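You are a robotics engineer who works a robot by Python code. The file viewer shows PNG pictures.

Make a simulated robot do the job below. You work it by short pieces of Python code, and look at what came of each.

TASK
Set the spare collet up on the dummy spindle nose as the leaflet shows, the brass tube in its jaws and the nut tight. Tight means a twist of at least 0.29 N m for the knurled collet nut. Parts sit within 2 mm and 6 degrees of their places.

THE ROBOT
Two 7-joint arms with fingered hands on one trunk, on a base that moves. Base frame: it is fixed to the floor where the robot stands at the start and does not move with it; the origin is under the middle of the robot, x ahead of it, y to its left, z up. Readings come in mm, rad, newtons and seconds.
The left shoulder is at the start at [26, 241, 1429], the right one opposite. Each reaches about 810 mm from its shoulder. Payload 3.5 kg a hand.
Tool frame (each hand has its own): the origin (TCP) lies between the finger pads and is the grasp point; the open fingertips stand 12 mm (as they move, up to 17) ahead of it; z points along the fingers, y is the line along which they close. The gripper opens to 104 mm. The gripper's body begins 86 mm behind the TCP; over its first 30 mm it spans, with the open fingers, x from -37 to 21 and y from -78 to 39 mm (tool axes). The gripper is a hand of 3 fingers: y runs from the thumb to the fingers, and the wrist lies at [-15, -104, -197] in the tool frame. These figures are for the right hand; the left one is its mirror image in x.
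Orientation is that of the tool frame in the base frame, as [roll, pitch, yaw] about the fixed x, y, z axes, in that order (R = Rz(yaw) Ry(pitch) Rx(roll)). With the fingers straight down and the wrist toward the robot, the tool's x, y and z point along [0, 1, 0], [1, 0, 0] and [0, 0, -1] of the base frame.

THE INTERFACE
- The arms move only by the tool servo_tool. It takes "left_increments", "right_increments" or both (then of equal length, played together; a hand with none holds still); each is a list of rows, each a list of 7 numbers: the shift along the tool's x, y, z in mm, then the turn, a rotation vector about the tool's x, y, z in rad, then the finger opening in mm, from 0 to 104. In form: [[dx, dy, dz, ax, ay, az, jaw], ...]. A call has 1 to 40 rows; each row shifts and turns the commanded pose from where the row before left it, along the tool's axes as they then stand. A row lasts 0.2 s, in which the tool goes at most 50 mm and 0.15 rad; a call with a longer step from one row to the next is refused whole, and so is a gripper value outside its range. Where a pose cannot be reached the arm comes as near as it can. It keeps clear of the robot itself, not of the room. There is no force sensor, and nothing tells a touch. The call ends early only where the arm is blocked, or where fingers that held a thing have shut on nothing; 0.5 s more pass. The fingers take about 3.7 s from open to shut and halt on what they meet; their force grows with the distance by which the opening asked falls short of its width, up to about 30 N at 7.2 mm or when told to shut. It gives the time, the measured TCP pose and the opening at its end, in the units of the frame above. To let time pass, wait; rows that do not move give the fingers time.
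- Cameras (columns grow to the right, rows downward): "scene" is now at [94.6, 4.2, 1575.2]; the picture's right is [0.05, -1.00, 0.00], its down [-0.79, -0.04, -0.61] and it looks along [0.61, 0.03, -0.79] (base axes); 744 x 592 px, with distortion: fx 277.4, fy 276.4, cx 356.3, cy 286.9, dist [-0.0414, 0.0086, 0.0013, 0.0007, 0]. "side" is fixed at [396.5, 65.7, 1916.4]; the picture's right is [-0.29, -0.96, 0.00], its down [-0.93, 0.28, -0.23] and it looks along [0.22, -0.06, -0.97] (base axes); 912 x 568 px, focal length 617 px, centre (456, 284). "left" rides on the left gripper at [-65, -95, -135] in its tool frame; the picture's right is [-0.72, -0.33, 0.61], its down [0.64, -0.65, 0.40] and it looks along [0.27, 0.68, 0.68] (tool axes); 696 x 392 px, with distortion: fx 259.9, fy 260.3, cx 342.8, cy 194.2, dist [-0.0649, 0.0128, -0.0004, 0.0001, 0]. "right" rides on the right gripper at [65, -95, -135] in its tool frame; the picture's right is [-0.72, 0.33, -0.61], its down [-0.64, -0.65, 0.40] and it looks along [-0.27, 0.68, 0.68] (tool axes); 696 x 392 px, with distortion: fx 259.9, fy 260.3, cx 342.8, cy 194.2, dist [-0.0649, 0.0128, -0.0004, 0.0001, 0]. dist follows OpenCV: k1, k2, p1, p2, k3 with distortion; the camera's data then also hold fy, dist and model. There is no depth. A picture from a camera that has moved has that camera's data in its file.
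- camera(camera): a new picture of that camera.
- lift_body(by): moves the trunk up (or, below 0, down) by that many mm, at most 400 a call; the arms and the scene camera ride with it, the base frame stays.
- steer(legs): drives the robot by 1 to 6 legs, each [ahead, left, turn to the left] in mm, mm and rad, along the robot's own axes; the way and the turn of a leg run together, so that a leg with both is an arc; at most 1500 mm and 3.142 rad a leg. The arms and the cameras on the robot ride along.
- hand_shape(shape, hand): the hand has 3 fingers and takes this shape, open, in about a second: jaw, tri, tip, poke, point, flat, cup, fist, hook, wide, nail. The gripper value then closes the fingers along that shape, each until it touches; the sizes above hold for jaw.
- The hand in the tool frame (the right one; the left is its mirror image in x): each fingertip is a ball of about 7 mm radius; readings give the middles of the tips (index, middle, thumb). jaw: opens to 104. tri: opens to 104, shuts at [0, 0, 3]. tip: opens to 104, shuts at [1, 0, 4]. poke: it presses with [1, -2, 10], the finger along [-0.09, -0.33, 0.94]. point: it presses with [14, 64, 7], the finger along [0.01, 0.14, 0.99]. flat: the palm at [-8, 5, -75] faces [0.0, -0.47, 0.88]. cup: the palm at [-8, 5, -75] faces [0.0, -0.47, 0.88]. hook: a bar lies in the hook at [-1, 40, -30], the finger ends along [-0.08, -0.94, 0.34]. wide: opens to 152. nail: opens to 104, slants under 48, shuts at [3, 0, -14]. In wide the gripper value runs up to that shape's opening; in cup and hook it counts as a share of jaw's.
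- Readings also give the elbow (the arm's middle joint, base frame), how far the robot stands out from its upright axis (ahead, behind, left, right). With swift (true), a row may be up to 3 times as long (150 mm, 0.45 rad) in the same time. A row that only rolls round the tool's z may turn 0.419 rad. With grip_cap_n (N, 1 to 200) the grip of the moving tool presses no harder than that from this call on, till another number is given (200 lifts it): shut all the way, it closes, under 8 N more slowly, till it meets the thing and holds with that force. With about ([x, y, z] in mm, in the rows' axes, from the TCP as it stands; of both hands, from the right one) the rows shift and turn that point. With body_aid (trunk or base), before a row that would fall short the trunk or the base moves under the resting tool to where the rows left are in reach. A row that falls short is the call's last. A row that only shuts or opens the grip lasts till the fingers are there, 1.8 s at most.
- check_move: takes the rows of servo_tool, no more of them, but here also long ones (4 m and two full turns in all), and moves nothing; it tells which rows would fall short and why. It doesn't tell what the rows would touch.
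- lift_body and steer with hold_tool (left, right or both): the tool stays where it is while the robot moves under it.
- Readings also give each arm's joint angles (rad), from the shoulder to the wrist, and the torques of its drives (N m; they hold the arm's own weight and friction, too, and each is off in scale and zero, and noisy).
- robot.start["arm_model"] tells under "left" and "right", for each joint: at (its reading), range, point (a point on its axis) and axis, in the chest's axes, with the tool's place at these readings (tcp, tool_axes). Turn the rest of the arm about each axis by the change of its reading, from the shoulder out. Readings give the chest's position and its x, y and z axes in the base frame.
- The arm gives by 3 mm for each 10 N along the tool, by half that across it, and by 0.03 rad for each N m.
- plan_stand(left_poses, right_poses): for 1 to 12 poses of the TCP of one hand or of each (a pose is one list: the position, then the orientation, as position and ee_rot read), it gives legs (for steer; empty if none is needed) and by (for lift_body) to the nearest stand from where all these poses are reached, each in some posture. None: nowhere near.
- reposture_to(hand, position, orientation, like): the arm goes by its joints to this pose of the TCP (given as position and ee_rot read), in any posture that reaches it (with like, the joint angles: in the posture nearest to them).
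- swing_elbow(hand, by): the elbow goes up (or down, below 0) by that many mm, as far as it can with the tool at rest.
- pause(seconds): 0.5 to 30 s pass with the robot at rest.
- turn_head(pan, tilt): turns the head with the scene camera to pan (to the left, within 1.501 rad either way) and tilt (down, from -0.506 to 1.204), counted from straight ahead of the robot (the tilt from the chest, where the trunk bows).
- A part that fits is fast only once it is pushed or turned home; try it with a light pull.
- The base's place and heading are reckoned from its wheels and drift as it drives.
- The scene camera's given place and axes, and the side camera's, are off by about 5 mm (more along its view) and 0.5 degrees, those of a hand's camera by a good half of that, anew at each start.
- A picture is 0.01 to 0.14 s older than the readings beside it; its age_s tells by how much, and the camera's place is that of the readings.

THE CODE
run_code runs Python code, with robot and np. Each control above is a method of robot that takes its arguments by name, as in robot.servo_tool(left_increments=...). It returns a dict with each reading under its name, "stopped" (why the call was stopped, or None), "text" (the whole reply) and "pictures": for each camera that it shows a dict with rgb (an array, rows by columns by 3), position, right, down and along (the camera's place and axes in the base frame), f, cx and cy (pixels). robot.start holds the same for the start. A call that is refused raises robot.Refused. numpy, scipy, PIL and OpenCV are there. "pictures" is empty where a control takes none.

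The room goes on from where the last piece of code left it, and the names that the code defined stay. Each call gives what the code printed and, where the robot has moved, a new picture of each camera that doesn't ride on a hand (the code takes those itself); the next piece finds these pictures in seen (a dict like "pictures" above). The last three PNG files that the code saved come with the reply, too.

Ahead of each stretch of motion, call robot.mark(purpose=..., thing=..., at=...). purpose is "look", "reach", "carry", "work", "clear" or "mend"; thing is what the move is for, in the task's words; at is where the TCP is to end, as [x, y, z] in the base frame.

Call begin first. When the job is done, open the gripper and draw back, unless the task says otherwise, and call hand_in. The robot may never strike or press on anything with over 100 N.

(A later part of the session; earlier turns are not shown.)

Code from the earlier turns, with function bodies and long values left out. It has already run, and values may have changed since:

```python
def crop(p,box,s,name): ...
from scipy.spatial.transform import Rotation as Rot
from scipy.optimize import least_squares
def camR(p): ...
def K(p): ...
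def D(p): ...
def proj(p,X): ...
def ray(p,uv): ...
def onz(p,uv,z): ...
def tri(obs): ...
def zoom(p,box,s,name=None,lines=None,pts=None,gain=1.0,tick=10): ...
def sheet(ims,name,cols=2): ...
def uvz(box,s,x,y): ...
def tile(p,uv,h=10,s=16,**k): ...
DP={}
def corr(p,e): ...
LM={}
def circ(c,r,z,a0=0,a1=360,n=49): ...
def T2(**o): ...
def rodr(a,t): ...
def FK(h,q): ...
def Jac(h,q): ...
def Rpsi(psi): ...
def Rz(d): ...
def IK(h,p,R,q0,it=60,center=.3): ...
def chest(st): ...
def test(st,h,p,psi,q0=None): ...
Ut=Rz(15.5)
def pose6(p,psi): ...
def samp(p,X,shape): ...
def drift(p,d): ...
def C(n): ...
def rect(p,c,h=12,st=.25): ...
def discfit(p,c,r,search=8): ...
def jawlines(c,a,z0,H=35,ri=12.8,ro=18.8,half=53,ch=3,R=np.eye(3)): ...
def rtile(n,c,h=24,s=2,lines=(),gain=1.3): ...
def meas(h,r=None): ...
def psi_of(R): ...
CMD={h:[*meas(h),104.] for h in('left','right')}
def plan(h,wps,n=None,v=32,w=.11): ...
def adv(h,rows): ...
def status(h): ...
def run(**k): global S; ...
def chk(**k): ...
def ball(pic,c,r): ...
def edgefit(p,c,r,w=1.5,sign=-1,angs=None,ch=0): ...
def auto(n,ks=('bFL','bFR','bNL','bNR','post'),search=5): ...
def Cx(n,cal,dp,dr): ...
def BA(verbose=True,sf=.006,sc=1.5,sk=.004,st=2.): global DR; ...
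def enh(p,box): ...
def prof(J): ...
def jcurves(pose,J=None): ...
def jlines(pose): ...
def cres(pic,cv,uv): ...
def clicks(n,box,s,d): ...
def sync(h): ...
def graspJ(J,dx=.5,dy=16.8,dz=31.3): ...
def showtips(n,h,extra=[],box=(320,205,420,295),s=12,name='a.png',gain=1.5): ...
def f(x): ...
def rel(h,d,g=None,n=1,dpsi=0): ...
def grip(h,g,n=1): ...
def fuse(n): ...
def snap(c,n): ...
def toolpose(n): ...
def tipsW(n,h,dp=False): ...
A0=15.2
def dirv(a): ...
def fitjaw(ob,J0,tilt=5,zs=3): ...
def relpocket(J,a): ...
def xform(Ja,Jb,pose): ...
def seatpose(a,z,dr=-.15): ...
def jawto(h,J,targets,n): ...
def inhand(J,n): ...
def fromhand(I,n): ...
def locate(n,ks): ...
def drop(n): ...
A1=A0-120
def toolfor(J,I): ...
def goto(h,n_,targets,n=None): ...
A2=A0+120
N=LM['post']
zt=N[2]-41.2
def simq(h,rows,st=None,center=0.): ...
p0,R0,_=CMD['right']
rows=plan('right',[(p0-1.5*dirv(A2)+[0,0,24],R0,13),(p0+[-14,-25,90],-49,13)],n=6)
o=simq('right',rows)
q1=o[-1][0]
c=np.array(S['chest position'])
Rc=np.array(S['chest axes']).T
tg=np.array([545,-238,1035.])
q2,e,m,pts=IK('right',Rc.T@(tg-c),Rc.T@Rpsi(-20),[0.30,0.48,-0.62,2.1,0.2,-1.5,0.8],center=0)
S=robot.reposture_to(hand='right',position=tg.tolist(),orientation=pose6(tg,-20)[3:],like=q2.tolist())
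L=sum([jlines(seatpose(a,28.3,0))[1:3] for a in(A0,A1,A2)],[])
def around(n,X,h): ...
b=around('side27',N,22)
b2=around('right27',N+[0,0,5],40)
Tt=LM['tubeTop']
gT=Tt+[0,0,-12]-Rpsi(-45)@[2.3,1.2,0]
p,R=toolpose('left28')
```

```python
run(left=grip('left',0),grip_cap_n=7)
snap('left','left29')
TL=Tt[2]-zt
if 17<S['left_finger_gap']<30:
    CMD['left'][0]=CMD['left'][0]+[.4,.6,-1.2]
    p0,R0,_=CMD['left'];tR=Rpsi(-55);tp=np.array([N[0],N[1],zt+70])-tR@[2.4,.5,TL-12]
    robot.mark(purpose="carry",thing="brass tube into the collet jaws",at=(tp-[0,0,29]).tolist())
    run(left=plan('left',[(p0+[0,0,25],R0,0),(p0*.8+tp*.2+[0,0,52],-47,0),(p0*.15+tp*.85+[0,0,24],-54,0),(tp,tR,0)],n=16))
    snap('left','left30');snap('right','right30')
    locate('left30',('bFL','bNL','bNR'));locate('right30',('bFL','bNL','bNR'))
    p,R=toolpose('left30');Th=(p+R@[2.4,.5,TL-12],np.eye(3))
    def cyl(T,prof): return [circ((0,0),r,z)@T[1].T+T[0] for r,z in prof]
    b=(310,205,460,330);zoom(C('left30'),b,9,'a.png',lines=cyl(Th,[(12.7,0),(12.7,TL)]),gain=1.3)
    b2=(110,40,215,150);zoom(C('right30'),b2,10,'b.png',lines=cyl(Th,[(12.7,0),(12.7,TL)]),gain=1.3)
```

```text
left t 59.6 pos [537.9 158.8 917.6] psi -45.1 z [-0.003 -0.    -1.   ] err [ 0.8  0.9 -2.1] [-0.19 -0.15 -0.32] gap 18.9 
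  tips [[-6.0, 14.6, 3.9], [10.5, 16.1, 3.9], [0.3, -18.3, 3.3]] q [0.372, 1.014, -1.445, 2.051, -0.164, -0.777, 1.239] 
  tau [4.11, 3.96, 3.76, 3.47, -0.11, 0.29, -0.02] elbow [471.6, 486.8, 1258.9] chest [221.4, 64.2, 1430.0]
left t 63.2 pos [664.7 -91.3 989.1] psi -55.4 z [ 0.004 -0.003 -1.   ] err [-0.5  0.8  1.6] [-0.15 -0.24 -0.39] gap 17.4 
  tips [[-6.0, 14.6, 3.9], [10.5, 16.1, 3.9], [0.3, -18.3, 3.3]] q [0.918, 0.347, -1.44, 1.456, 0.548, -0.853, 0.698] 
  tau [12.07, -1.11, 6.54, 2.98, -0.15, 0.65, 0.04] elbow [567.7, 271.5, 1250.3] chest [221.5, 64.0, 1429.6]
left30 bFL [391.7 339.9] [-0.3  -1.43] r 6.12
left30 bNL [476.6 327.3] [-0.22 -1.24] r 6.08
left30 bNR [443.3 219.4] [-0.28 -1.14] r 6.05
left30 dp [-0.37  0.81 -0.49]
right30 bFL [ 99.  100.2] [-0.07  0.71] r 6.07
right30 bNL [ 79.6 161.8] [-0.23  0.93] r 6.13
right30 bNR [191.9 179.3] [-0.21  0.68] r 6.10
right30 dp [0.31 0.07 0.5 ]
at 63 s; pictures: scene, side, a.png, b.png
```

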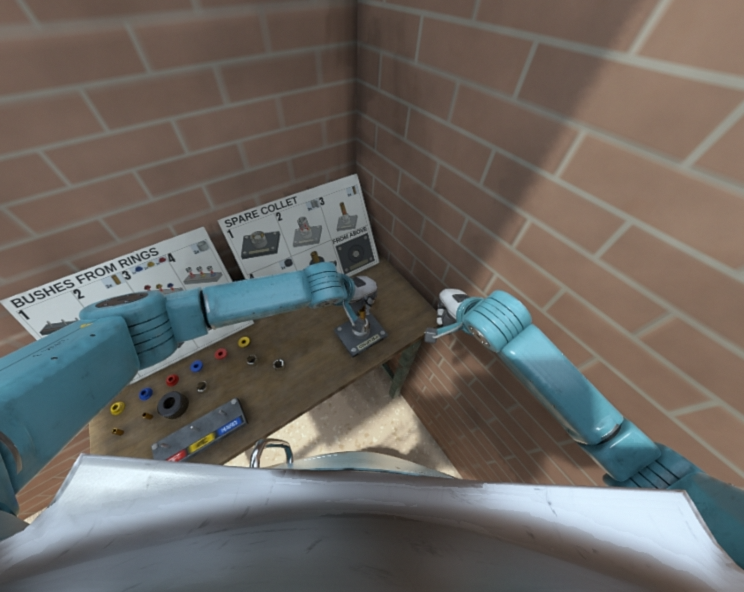

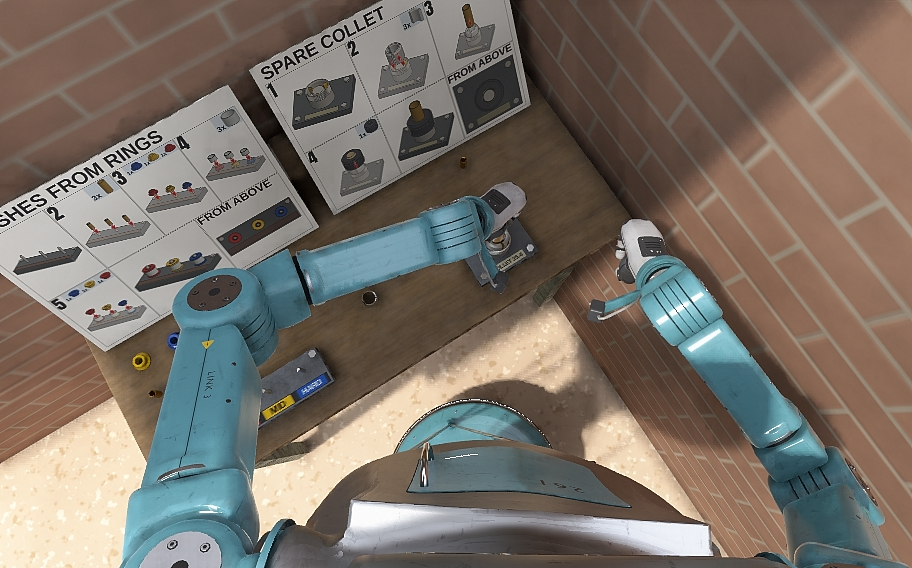

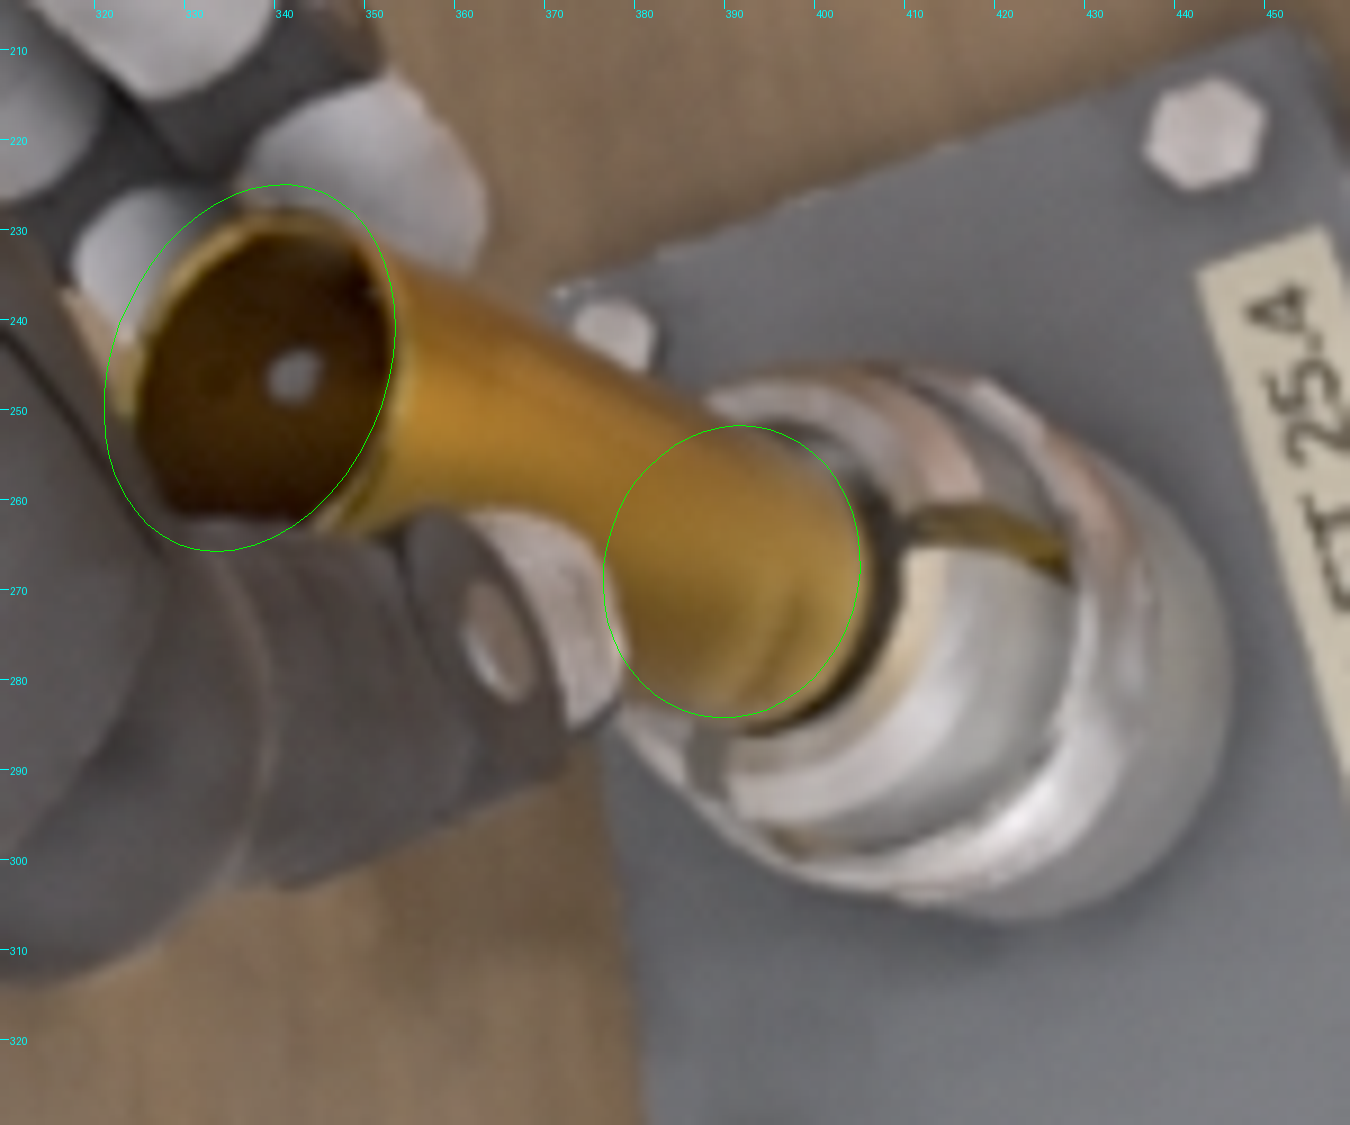

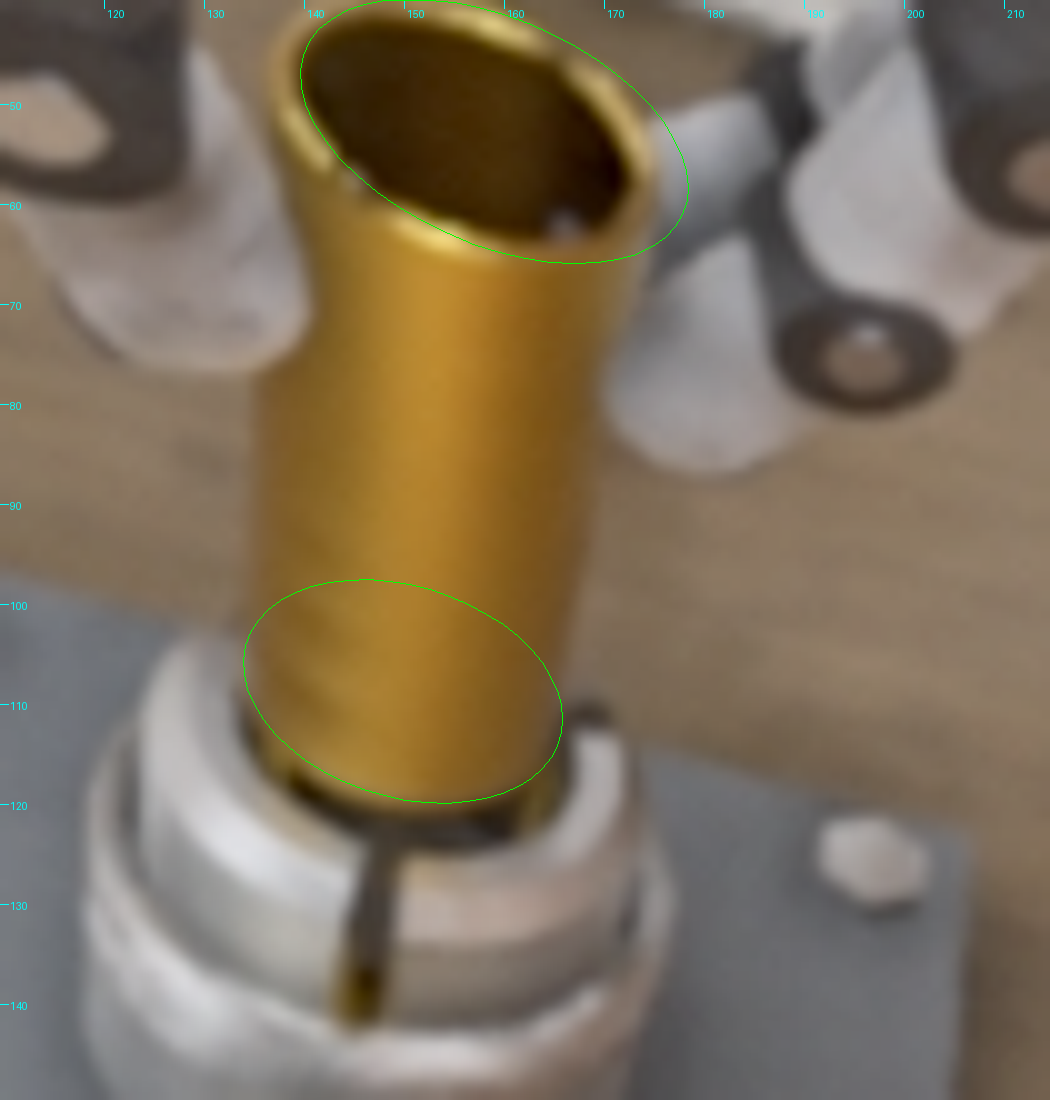

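```python
def silres(pic,T,r,uv):
    d=ray(pic,uv)[0];ax=T[1][:,2];n=np.cross(d,ax);n/=np.linalg.norm(n);dist=abs((T[0]-pic['position'])@n)
    return [(dist-r)*pic['f']/((T[0]-pic['position'])@pic['along'])]
def fitcyl(ob,T0,circs,rs,tilt=5):
    CC={n:C(n) for n in {o[0] for o in ob}}
    def P_(x): return (T0[0]+x[:3],Rot.from_rotvec(np.radians([x[3],x[4],0])).as_matrix())
    def f(x):
        T=P_(x);r=[]
        for n,k,uv in ob: r+=silres(CC[n],T,rs,uv) if k=='s' else cres(CC[n],circ((0,0),*circs[k],n=73)@T[1].T+T[0],uv)
        return np.r_[np.array(r)/.35,x[2]/3,x[3:]/tilt]
    s=least_squares(f,np.zeros(5),loss='soft_l1',f_scale=1.5);sd=np.sqrt(np.diag(np.linalg.inv(s.jac.T@s.jac)))
    T=P_(s.x);print('fit',s.x.round(2),'sd',sd.round(2),'rms %.2f'%(s.fun.std()*.35),'bottom rel',(T[0]-[N[0],N[1],zt]).round(2));return T
ob=clicks('left30',(310,205),9,{'t':[(280,235),(350,250),(392,350),(375,440),(320,510),(137,415),(160,325),(215,265)],'b':[(868,580),(845,660),(790,715),(740,728),(850,505)],'s':[(450,283),(650,378),(760,435)]})
ob+=clicks('right30',(110,40),10,{'t':[(298,85),(370,22),(480,38),(580,100),(633,180),(570,238),(460,220),(350,160)],'b':[(310,775),(370,803),(440,810),(520,780)],'s':[(254,420),(245,600),(600,480),(578,620)]})
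TC={'t':(10.9,TL),'b':(12.7,0)}
Th=fitcyl(ob,Th,TC,12.7)
LL=cyl(Th,TC.values())+[(l,(255,0,0)) for l in L]
sheet([zoom(C('left30'),b,6,lines=LL,gain=1.3),zoom(C('right30'),b2,7,lines=LL,gain=1.3)],'a.png')
```

```text
fit [-0.16  0.74 -1.07 -0.78 -0.42] sd [0.21 0.14 0.26 0.18 0.21] rms 0.45 bottom rel [-0.27  1.96 70.24]
at 63 s; pictures: a.png
```

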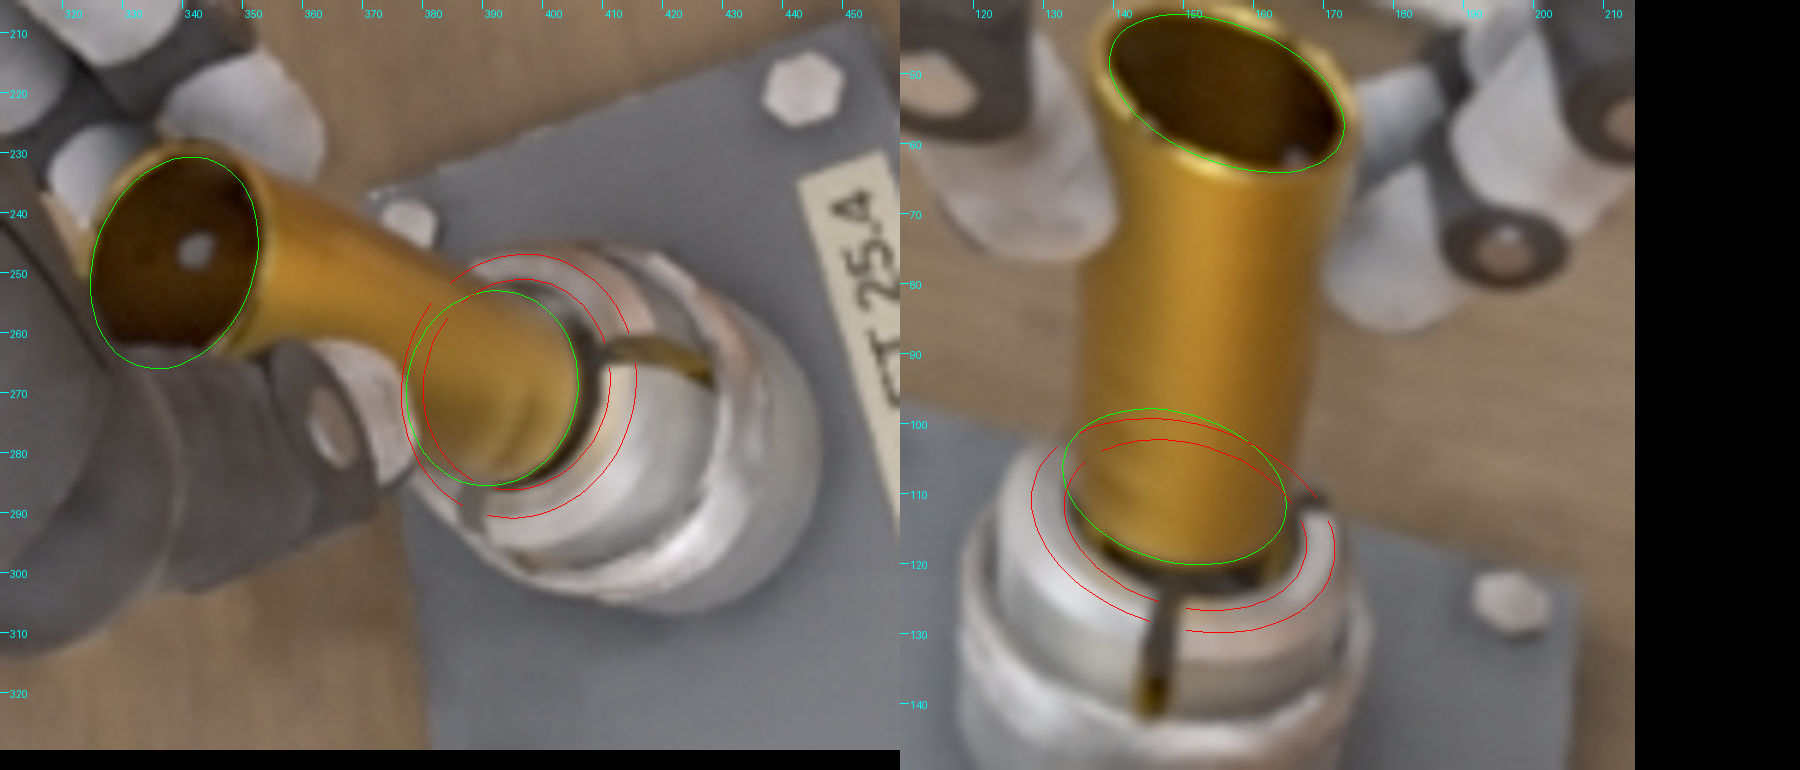

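```python
def axpose(z,d=(0,0)): return (np.array([N[0]+d[0],N[1]+d[1],zt+z]),np.eye(3))
IT=inhand(Th,'left30')
run(left=jawto('left',Th,[axpose(64.5,(.2,0))],3))
snap('left','left31');snap('right','right31');locate('left31',('bFL','bNL','bNR'));DP['right31']=DP['right30']
Th=fromhand(IT,'left31');print(Th[0]-axpose(0)[0],Th[1][:,2])
LL=cyl(Th,TC.values())
sheet([zoom(C('left31'),b,6,lines=LL,gain=1.3),zoom(C('right31'),b2,7,lines=LL,gain=1.3)],'a.png')
```

```text
left t 64.1 pos [666.6 -93.4 982.1] psi -55.3 z [-0.005  0.007 -1.   ] err [0.6 1.4 0.3] [-0.38 -0.14 -0.34] gap 17.0 
  tips [[-6.0, 14.6, 3.9], [10.5, 16.1, 3.9], [0.3, -18.3, 3.3]] q [0.922, 0.325, -1.445, 1.414, 0.571, -0.848, 0.681] 
  tau [12.88, -1.68, 6.07, 2.43, -0.11, 0.63, -0.01] elbow [568.2, 263.4, 1249.6] chest [221.4, 64.0, 1429.6]
left31 bFL [388.4 342.1] [-0.22 -0.53] r 6.02
left31 bNL [474.7 329.7] [ 0.17 -0.33] r 6.05
left31 bNR [441.1 219.4] [-0.13  0.3 ] r 5.89
left31 dp [-0.31 -0.14 -0.84]
[-0.029 -0.433 64.671] [0.003 0.003 1.   ]
at 64 s; pictures: scene, side, a.png
```

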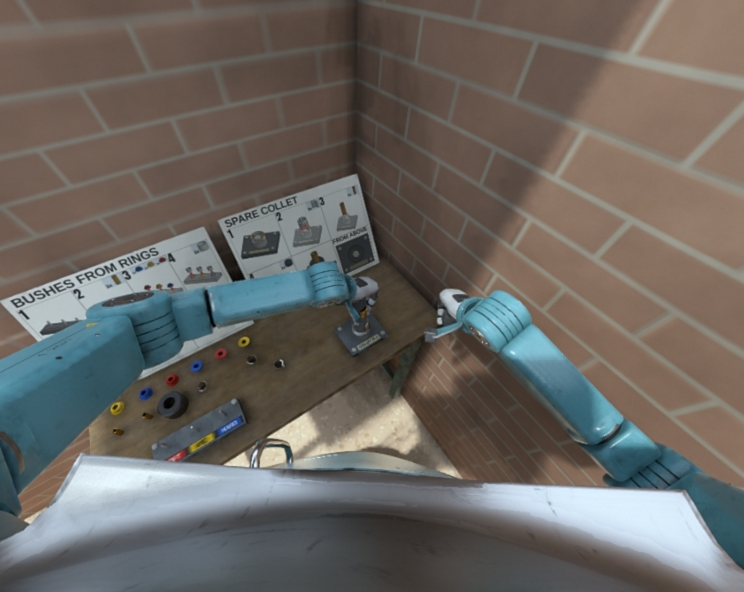

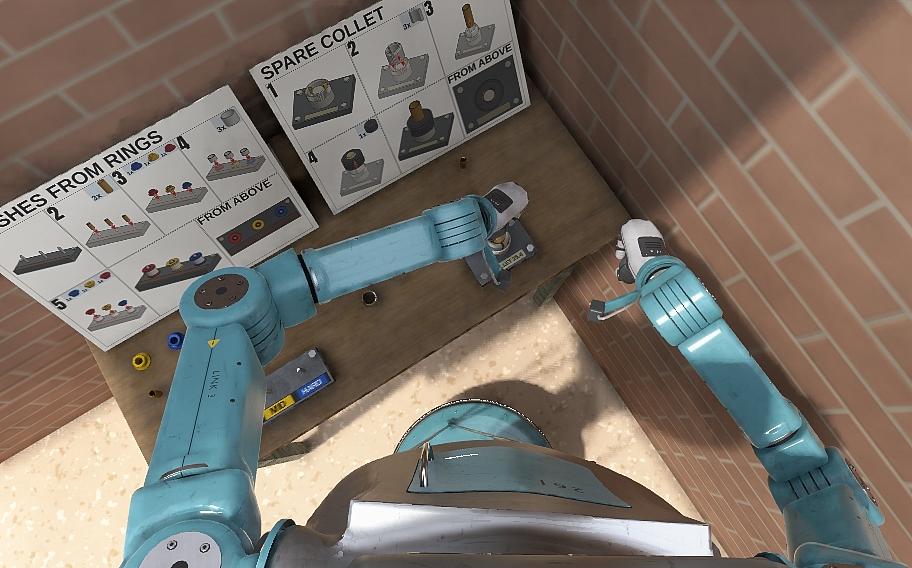

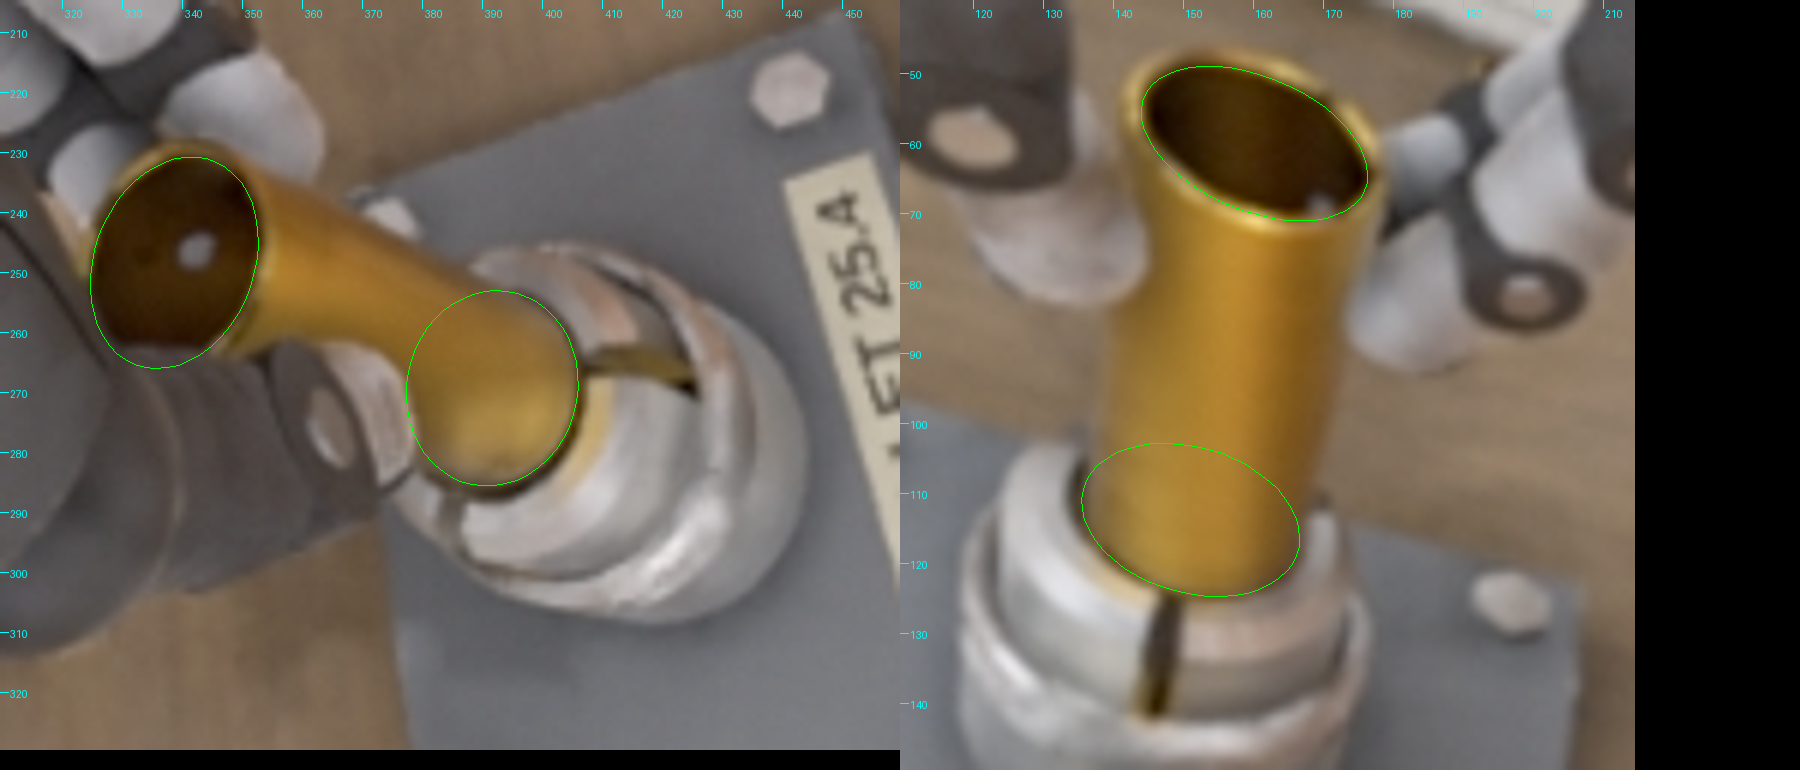

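```python
run(left=jawto('left',Th,[axpose(62,(.2,.1)),axpose(40.3,(.1,0))],9))
snap('left','left32');snap('right','right32');locate('left32',('bFL','bNL','bNR'));DP['right32']=DP['right30']
Th=fromhand(IT,'left32');print(Th[0]-axpose(0)[0],Th[1][:,2])
LL=cyl(Th,TC.values())+[(l,(255,0,0)) for l in L]
sheet([zoom(C('left32'),b,6,lines=LL,gain=1.3),zoom(C('right32'),b2,7,lines=LL,gain=1.3)],'a.png')
```

```text
left t 66.1 pos [666.  -94.8 959.8] psi -55.3 z [-0.005  0.007 -1.   ] err [ 0.  -0.3  2.4] [-0.58  0.05 -0.29] gap 17.6 
  tips [[-6.0, 14.6, 3.9], [10.5, 16.1, 3.9], [0.3, -18.3, 3.3]] q [0.888, 0.297, -1.45, 1.333, 0.55, -0.789, 0.665] 
  tau [10.66, -1.92, 5.67, 2.26, -0.05, 0.58, -0.05] elbow [561.8, 260.8, 1241.6] chest [221.3, 64.3, 1429.7]
left32 bFL [376. 343.] [-0.   -0.57] r 6.02
left32 bNL [468.  329.9] [ 0.26 -0.4 ] r 6.01
left32 bNR [433.2 211.3] [ 0.11 -0.01] r 5.86
left32 dp [-0.11  0.03 -0.72]
[ 0.629 -0.795 42.011] [0.003 0.003 1.   ]
at 66 s; pictures: scene, side, a.png
```

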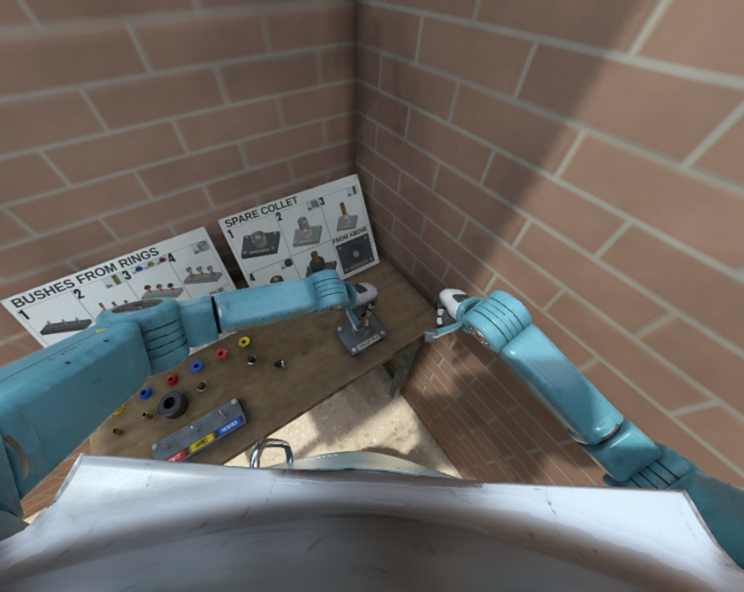

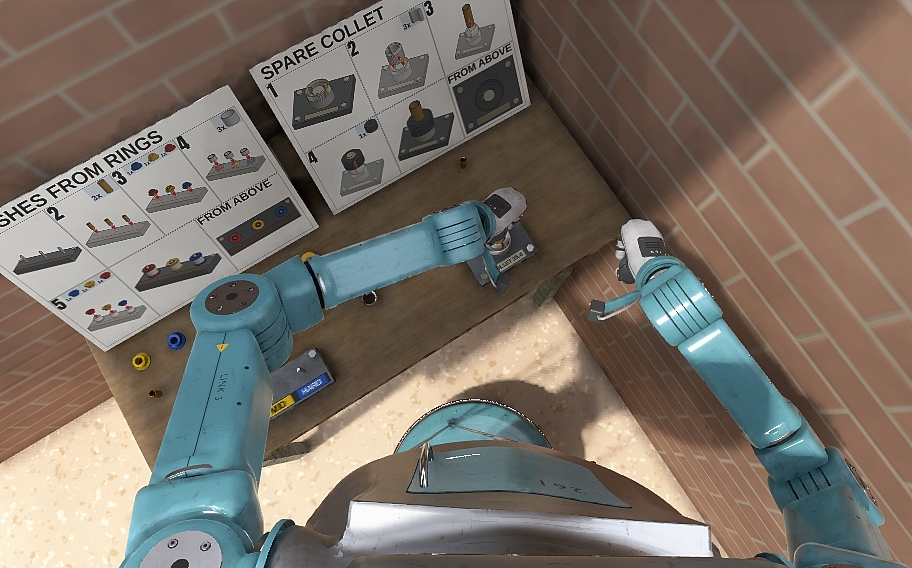

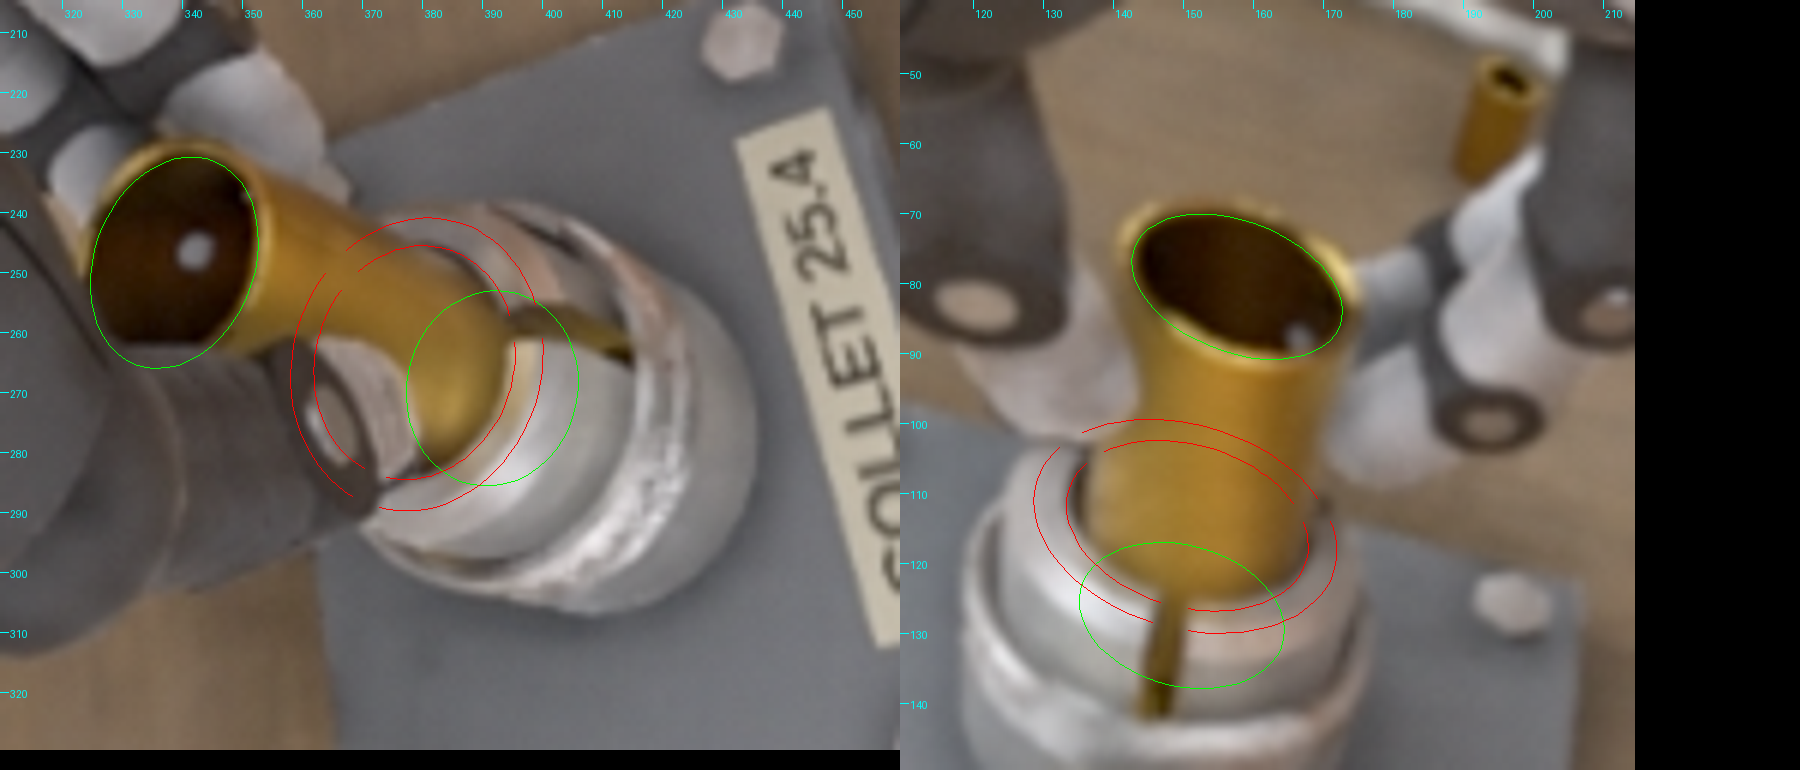

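```python
run(left=rel('left',[-.5,.7,-1.2]))
robot.mark(purpose="clear",thing="brass tube",at=(CMD['left'][0]+[0,0,40]).tolist())
run(left=grip('left',42))
snap('left','left33');snap('right','right33');snap('side','side33');snap('scene','scene33');DP['right33']=DP['right30']
p,R=toolpose('left33')
zoom(C('right33'),(0,0,348,196),4,'a.png',tick=50,lines=[circ(p,12.7,p[2]+56),circ(N,12.7,zt+41.2+TL)],gain=1.3)
nut=onz(C('side'),(219.5,356.4),zt+37);print('nut',nut)
for k,uv,z in(('smalltube',(187,371.5),25),('red',(208.5,319.5),14),('blue',(174,340),14),('ring',(259,330.7),21),('pinmid',(263,391),50),('pinL',(228.5,412),50),('pinR',(298,369.5),50),('plateedge',(250,388),25)):
    X=onz(C('side'),uv,zt+z)-nut;print(k,np.hypot(*X[:2]).round(),np.degrees(np.arctan2(X[1],X[0])).round())
NP=[(13.5,37),(26,37),(28.5,0)]
Tn=(np.r_[nut[:2],zt],np.eye(3))
sheet([zoom(C('scene33'),around('scene33',nut,25),14,gain=1.8,lines=cyl(Tn,NP)),zoom(C('side27'),around('side27',nut,30),12,gain=1.8,lines=cyl(Tn,NP))],'b.png')
zoom(C('left12'),(270,0,410,170),7,'c.png',gain=1.6)
```

```text
left t 66.8 pos [665.8 -93.8 959.9] psi -55.3 z [-0.004  0.006 -1.   ] err [0.3 0.  3.7] [-0.62  0.02 -0.29] gap 17.6 
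  tips [[-6.0, 14.6, 3.9], [11.2, 14.1, 4.1], [0.3, -18.3, 3.3]] q [0.885, 0.298, -1.45, 1.335, 0.545, -0.785, 0.667] 
  tau [10.2, -1.24, 4.75, 1.64, 0.1, 0.25, -0.07] elbow [561.4, 261.6, 1241.1] chest [221.1, 64.3, 1429.7]
left t 68.1 pos [665.9 -93.4 956.3] psi -55.3 z [-0.005  0.007 -1.   ] err [0.4 0.4 0.1] [-0.58  0.05 -0.29] gap 39.6 
  tips [[-5.6, 27.6, 3.6], [11.5, 28.0, 3.5], [0.5, -29.6, 2.5]] q [0.883, 0.297, -1.45, 1.33, 0.545, -0.782, 0.667] 
  tau [12.39, -1.68, 5.54, 2.66, -0.05, 0.57, -0.04] elbow [558.9, 262.3, 1237.0] chest [221.4, 64.2, 1429.6]
nut [607.547 406.175 899.149]
smalltube 61.0 96.0
red 73.0 10.0
blue 94.0 54.0
ring 73.0 -68.0
pinmid 98.0 -142.0
pinL 94.0 180.0
pinR 136.0 -116.0
plateedge 72.0 -152.0
at 68 s; pictures: scene, side, a.png, b.png, c.png
```

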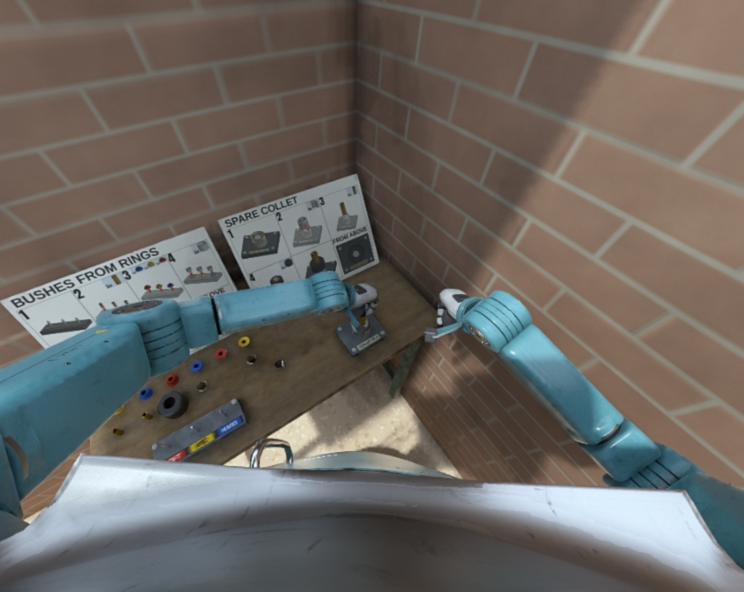

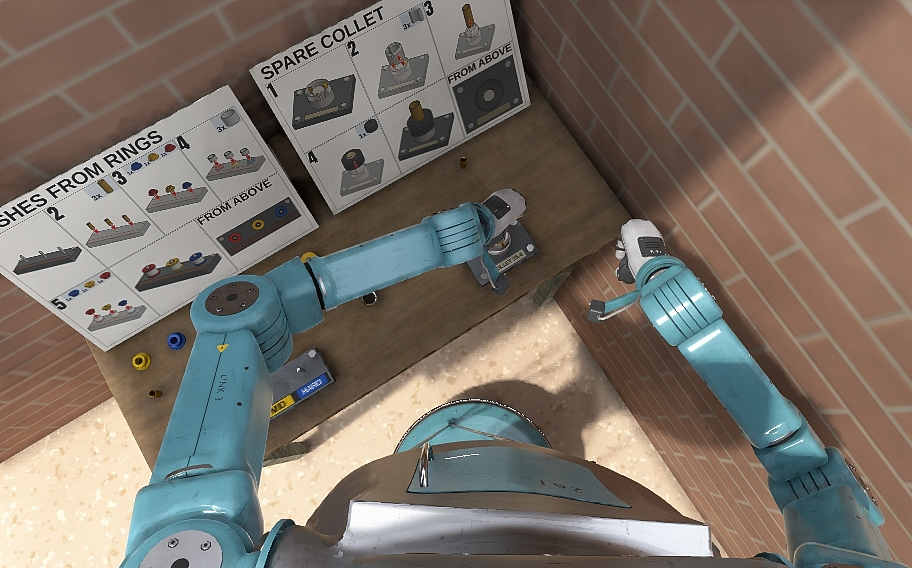

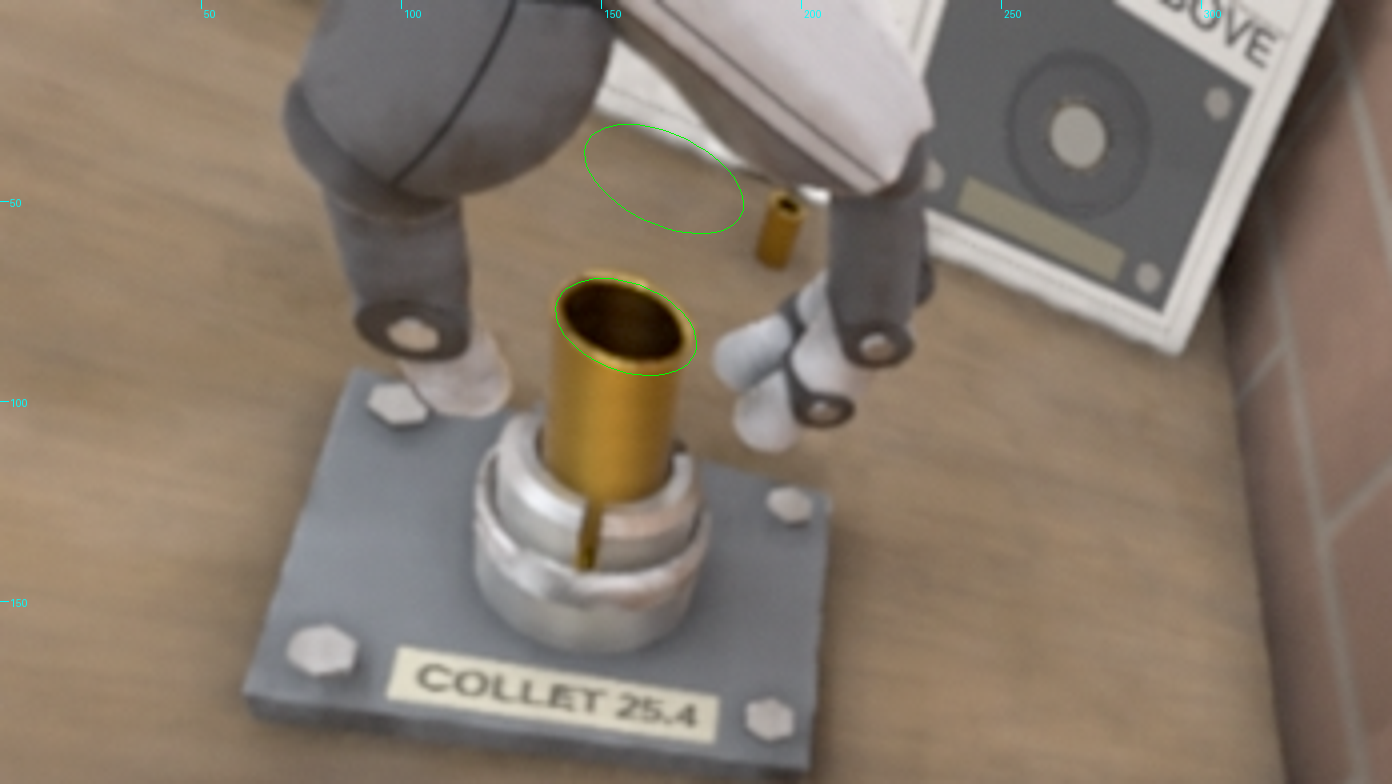

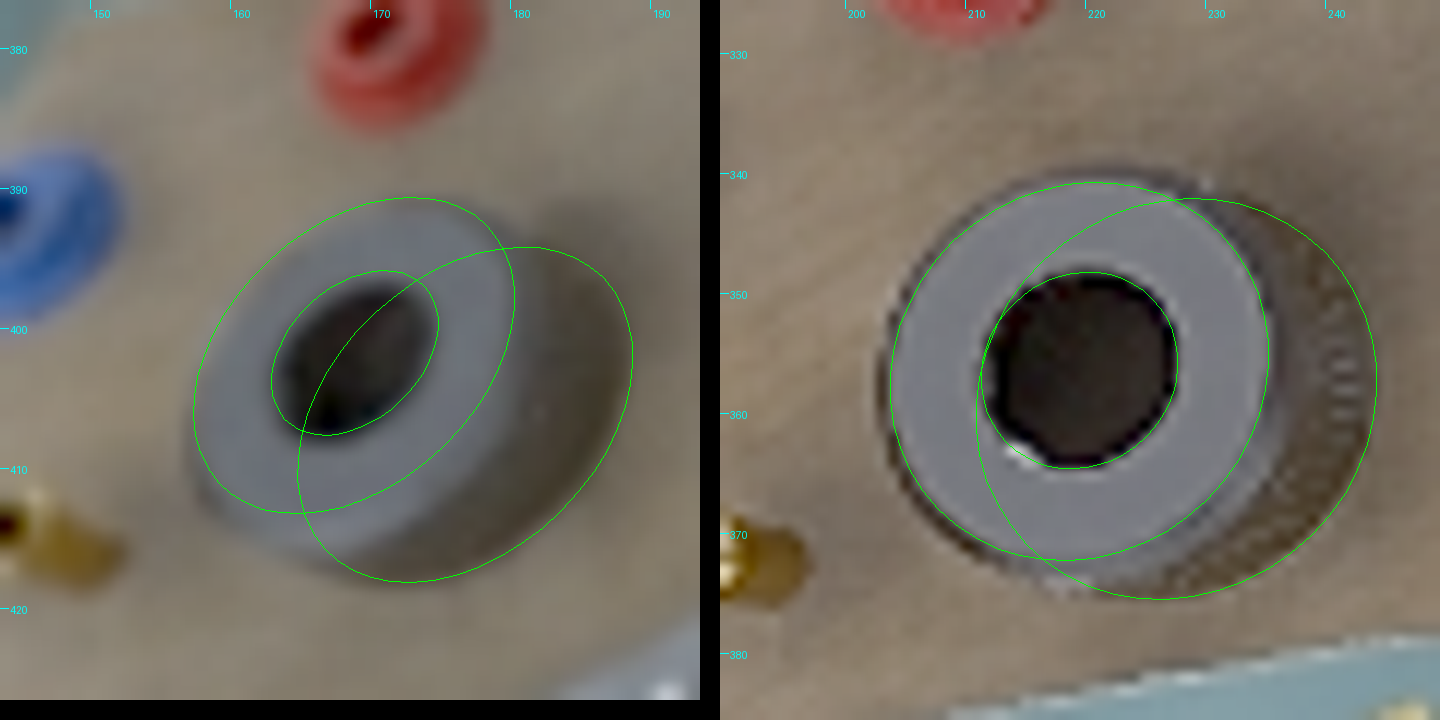

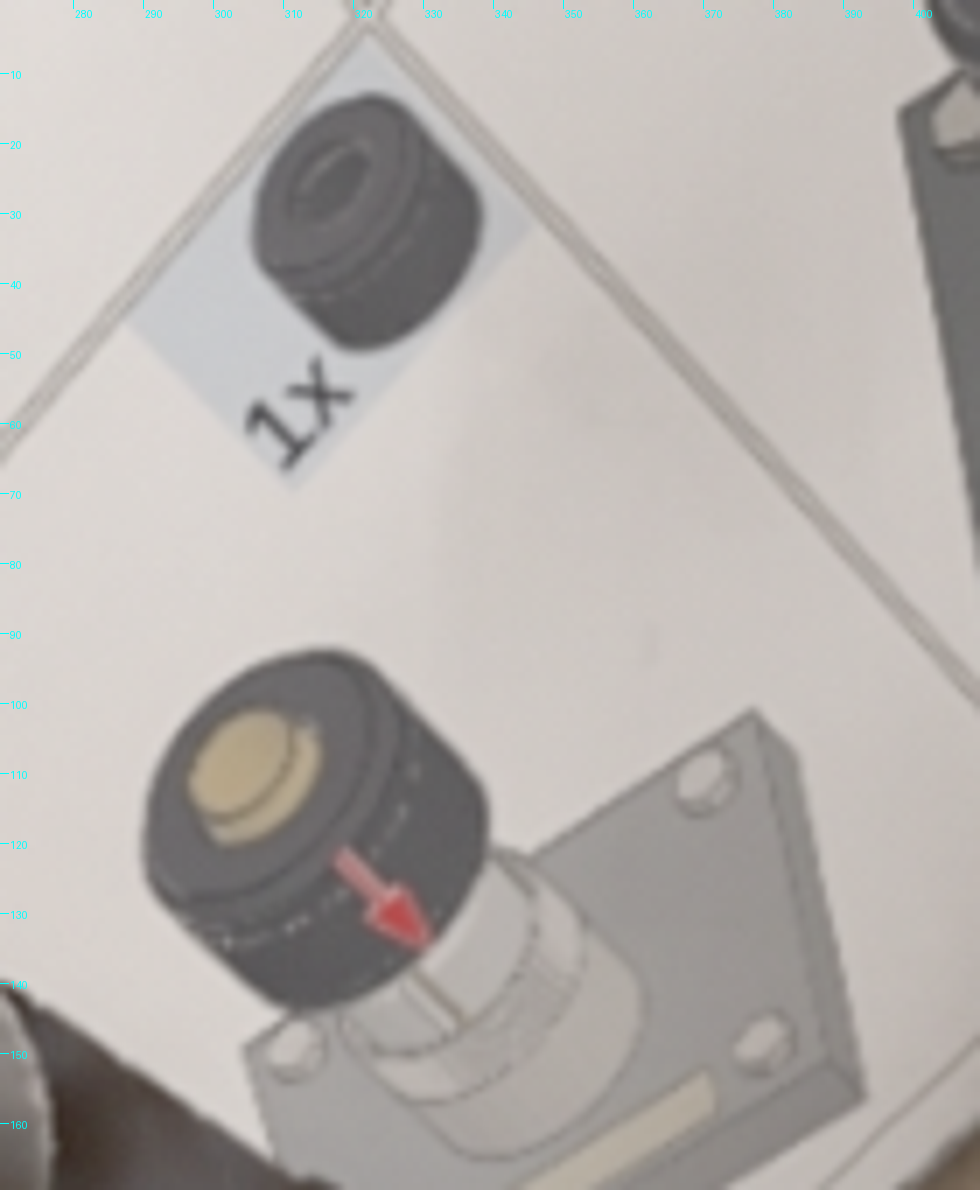

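```python
CMD['left'][0]=CMD['left'][0]+[.3,.3,0]
p0,R0,_=CMD['left']
gN=np.r_[nut[:2],zt+20]-Rpsi(-30)@[2.3,.5,0]
rows=plan('left',[(p0+[0,0,32],R0,42),(p0+[-4,30,46],-53,46),(gN+[6,-50,68],-32,74),(gN+[0,0,44],-30,74)],n=21)
print(np.abs(np.array(rows)).max(0));o=simq('left',rows);print(o[-1])
robot.mark(purpose="reach",thing="knurled collet nut",at=gN.tolist())
run(left=rows)
snap('left','left34');snap('right','right34');snap('side','side34');snap('scene','scene34')
showtips('left34','left',cyl(Tn,NP),box=(310,185,460,335),s=8,gain=1.8)
zoom(C('left34'),(0,0,696,392),2,'c.png',tick=50,pts=list(LM.values()))
locate('right34',('bFL','bFR','bNL','bNR'))
LL=cyl(axpose(41.2),[(10.9,TL),(12.7,TL)])+[(l,(255,0,0)) for l in L]
b=around('side34',N+[0,0,30],24);b2=around('right34',N+[0,0,30],52)
sheet([zoom(enh(C('side34'),b),b,16,lines=LL),zoom(enh(C('right34'),b2),b2,8,lines=LL)],'b.png')
```

```text
[22.303 25.587 17.486  0.012  0.005  0.029 74.   ]
(array([-0.03 ,  1.46 , -1.11 ,  1.748, -0.981, -0.269,  2.328]), array([ 437.976,  556.967, 1369.702]), array([ 526.253,  472.183, 1117.97 ]), np.float64(9.640064944379543e-16), np.float64(0.6743204707801604))
left t 72.9 pos [608.4 404.  923.9] psi -30.3 z [ 0.005 -0.004 -1.   ] err [ 2.4 -0.4 -2.2] [-0.24 -0.3  -0.3 ] gap 75.6 
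  tips [[-6.1, 42.9, 4.3], [11.1, 43.9, 3.9], [0.0, -45.5, 3.1]] q [-0.031, 1.468, -1.114, 1.765, -0.958, -0.284, 2.304] 
  tau [1.85, 9.78, 3.86, 1.14, 0.0, -0.35, -0.04] elbow [437.9, 556.9, 1372.7] chest [221.4, 64.1, 1429.9]
right34 bFL [ 99.3 100.3] [-0.17  0.56] r 6.11
right34 bFR [197.  125.6] [-0.2   0.91] r 6.13
right34 bNL [ 80.2 162. ] [-0.24  0.68] r 5.99
right34 bNR [192.  179.3] [-0.24  0.71] r 6.18
right34 dp [0.47 0.07 0.19]
at 73 s; pictures: scene, side, a.png, c.png, b.png
```

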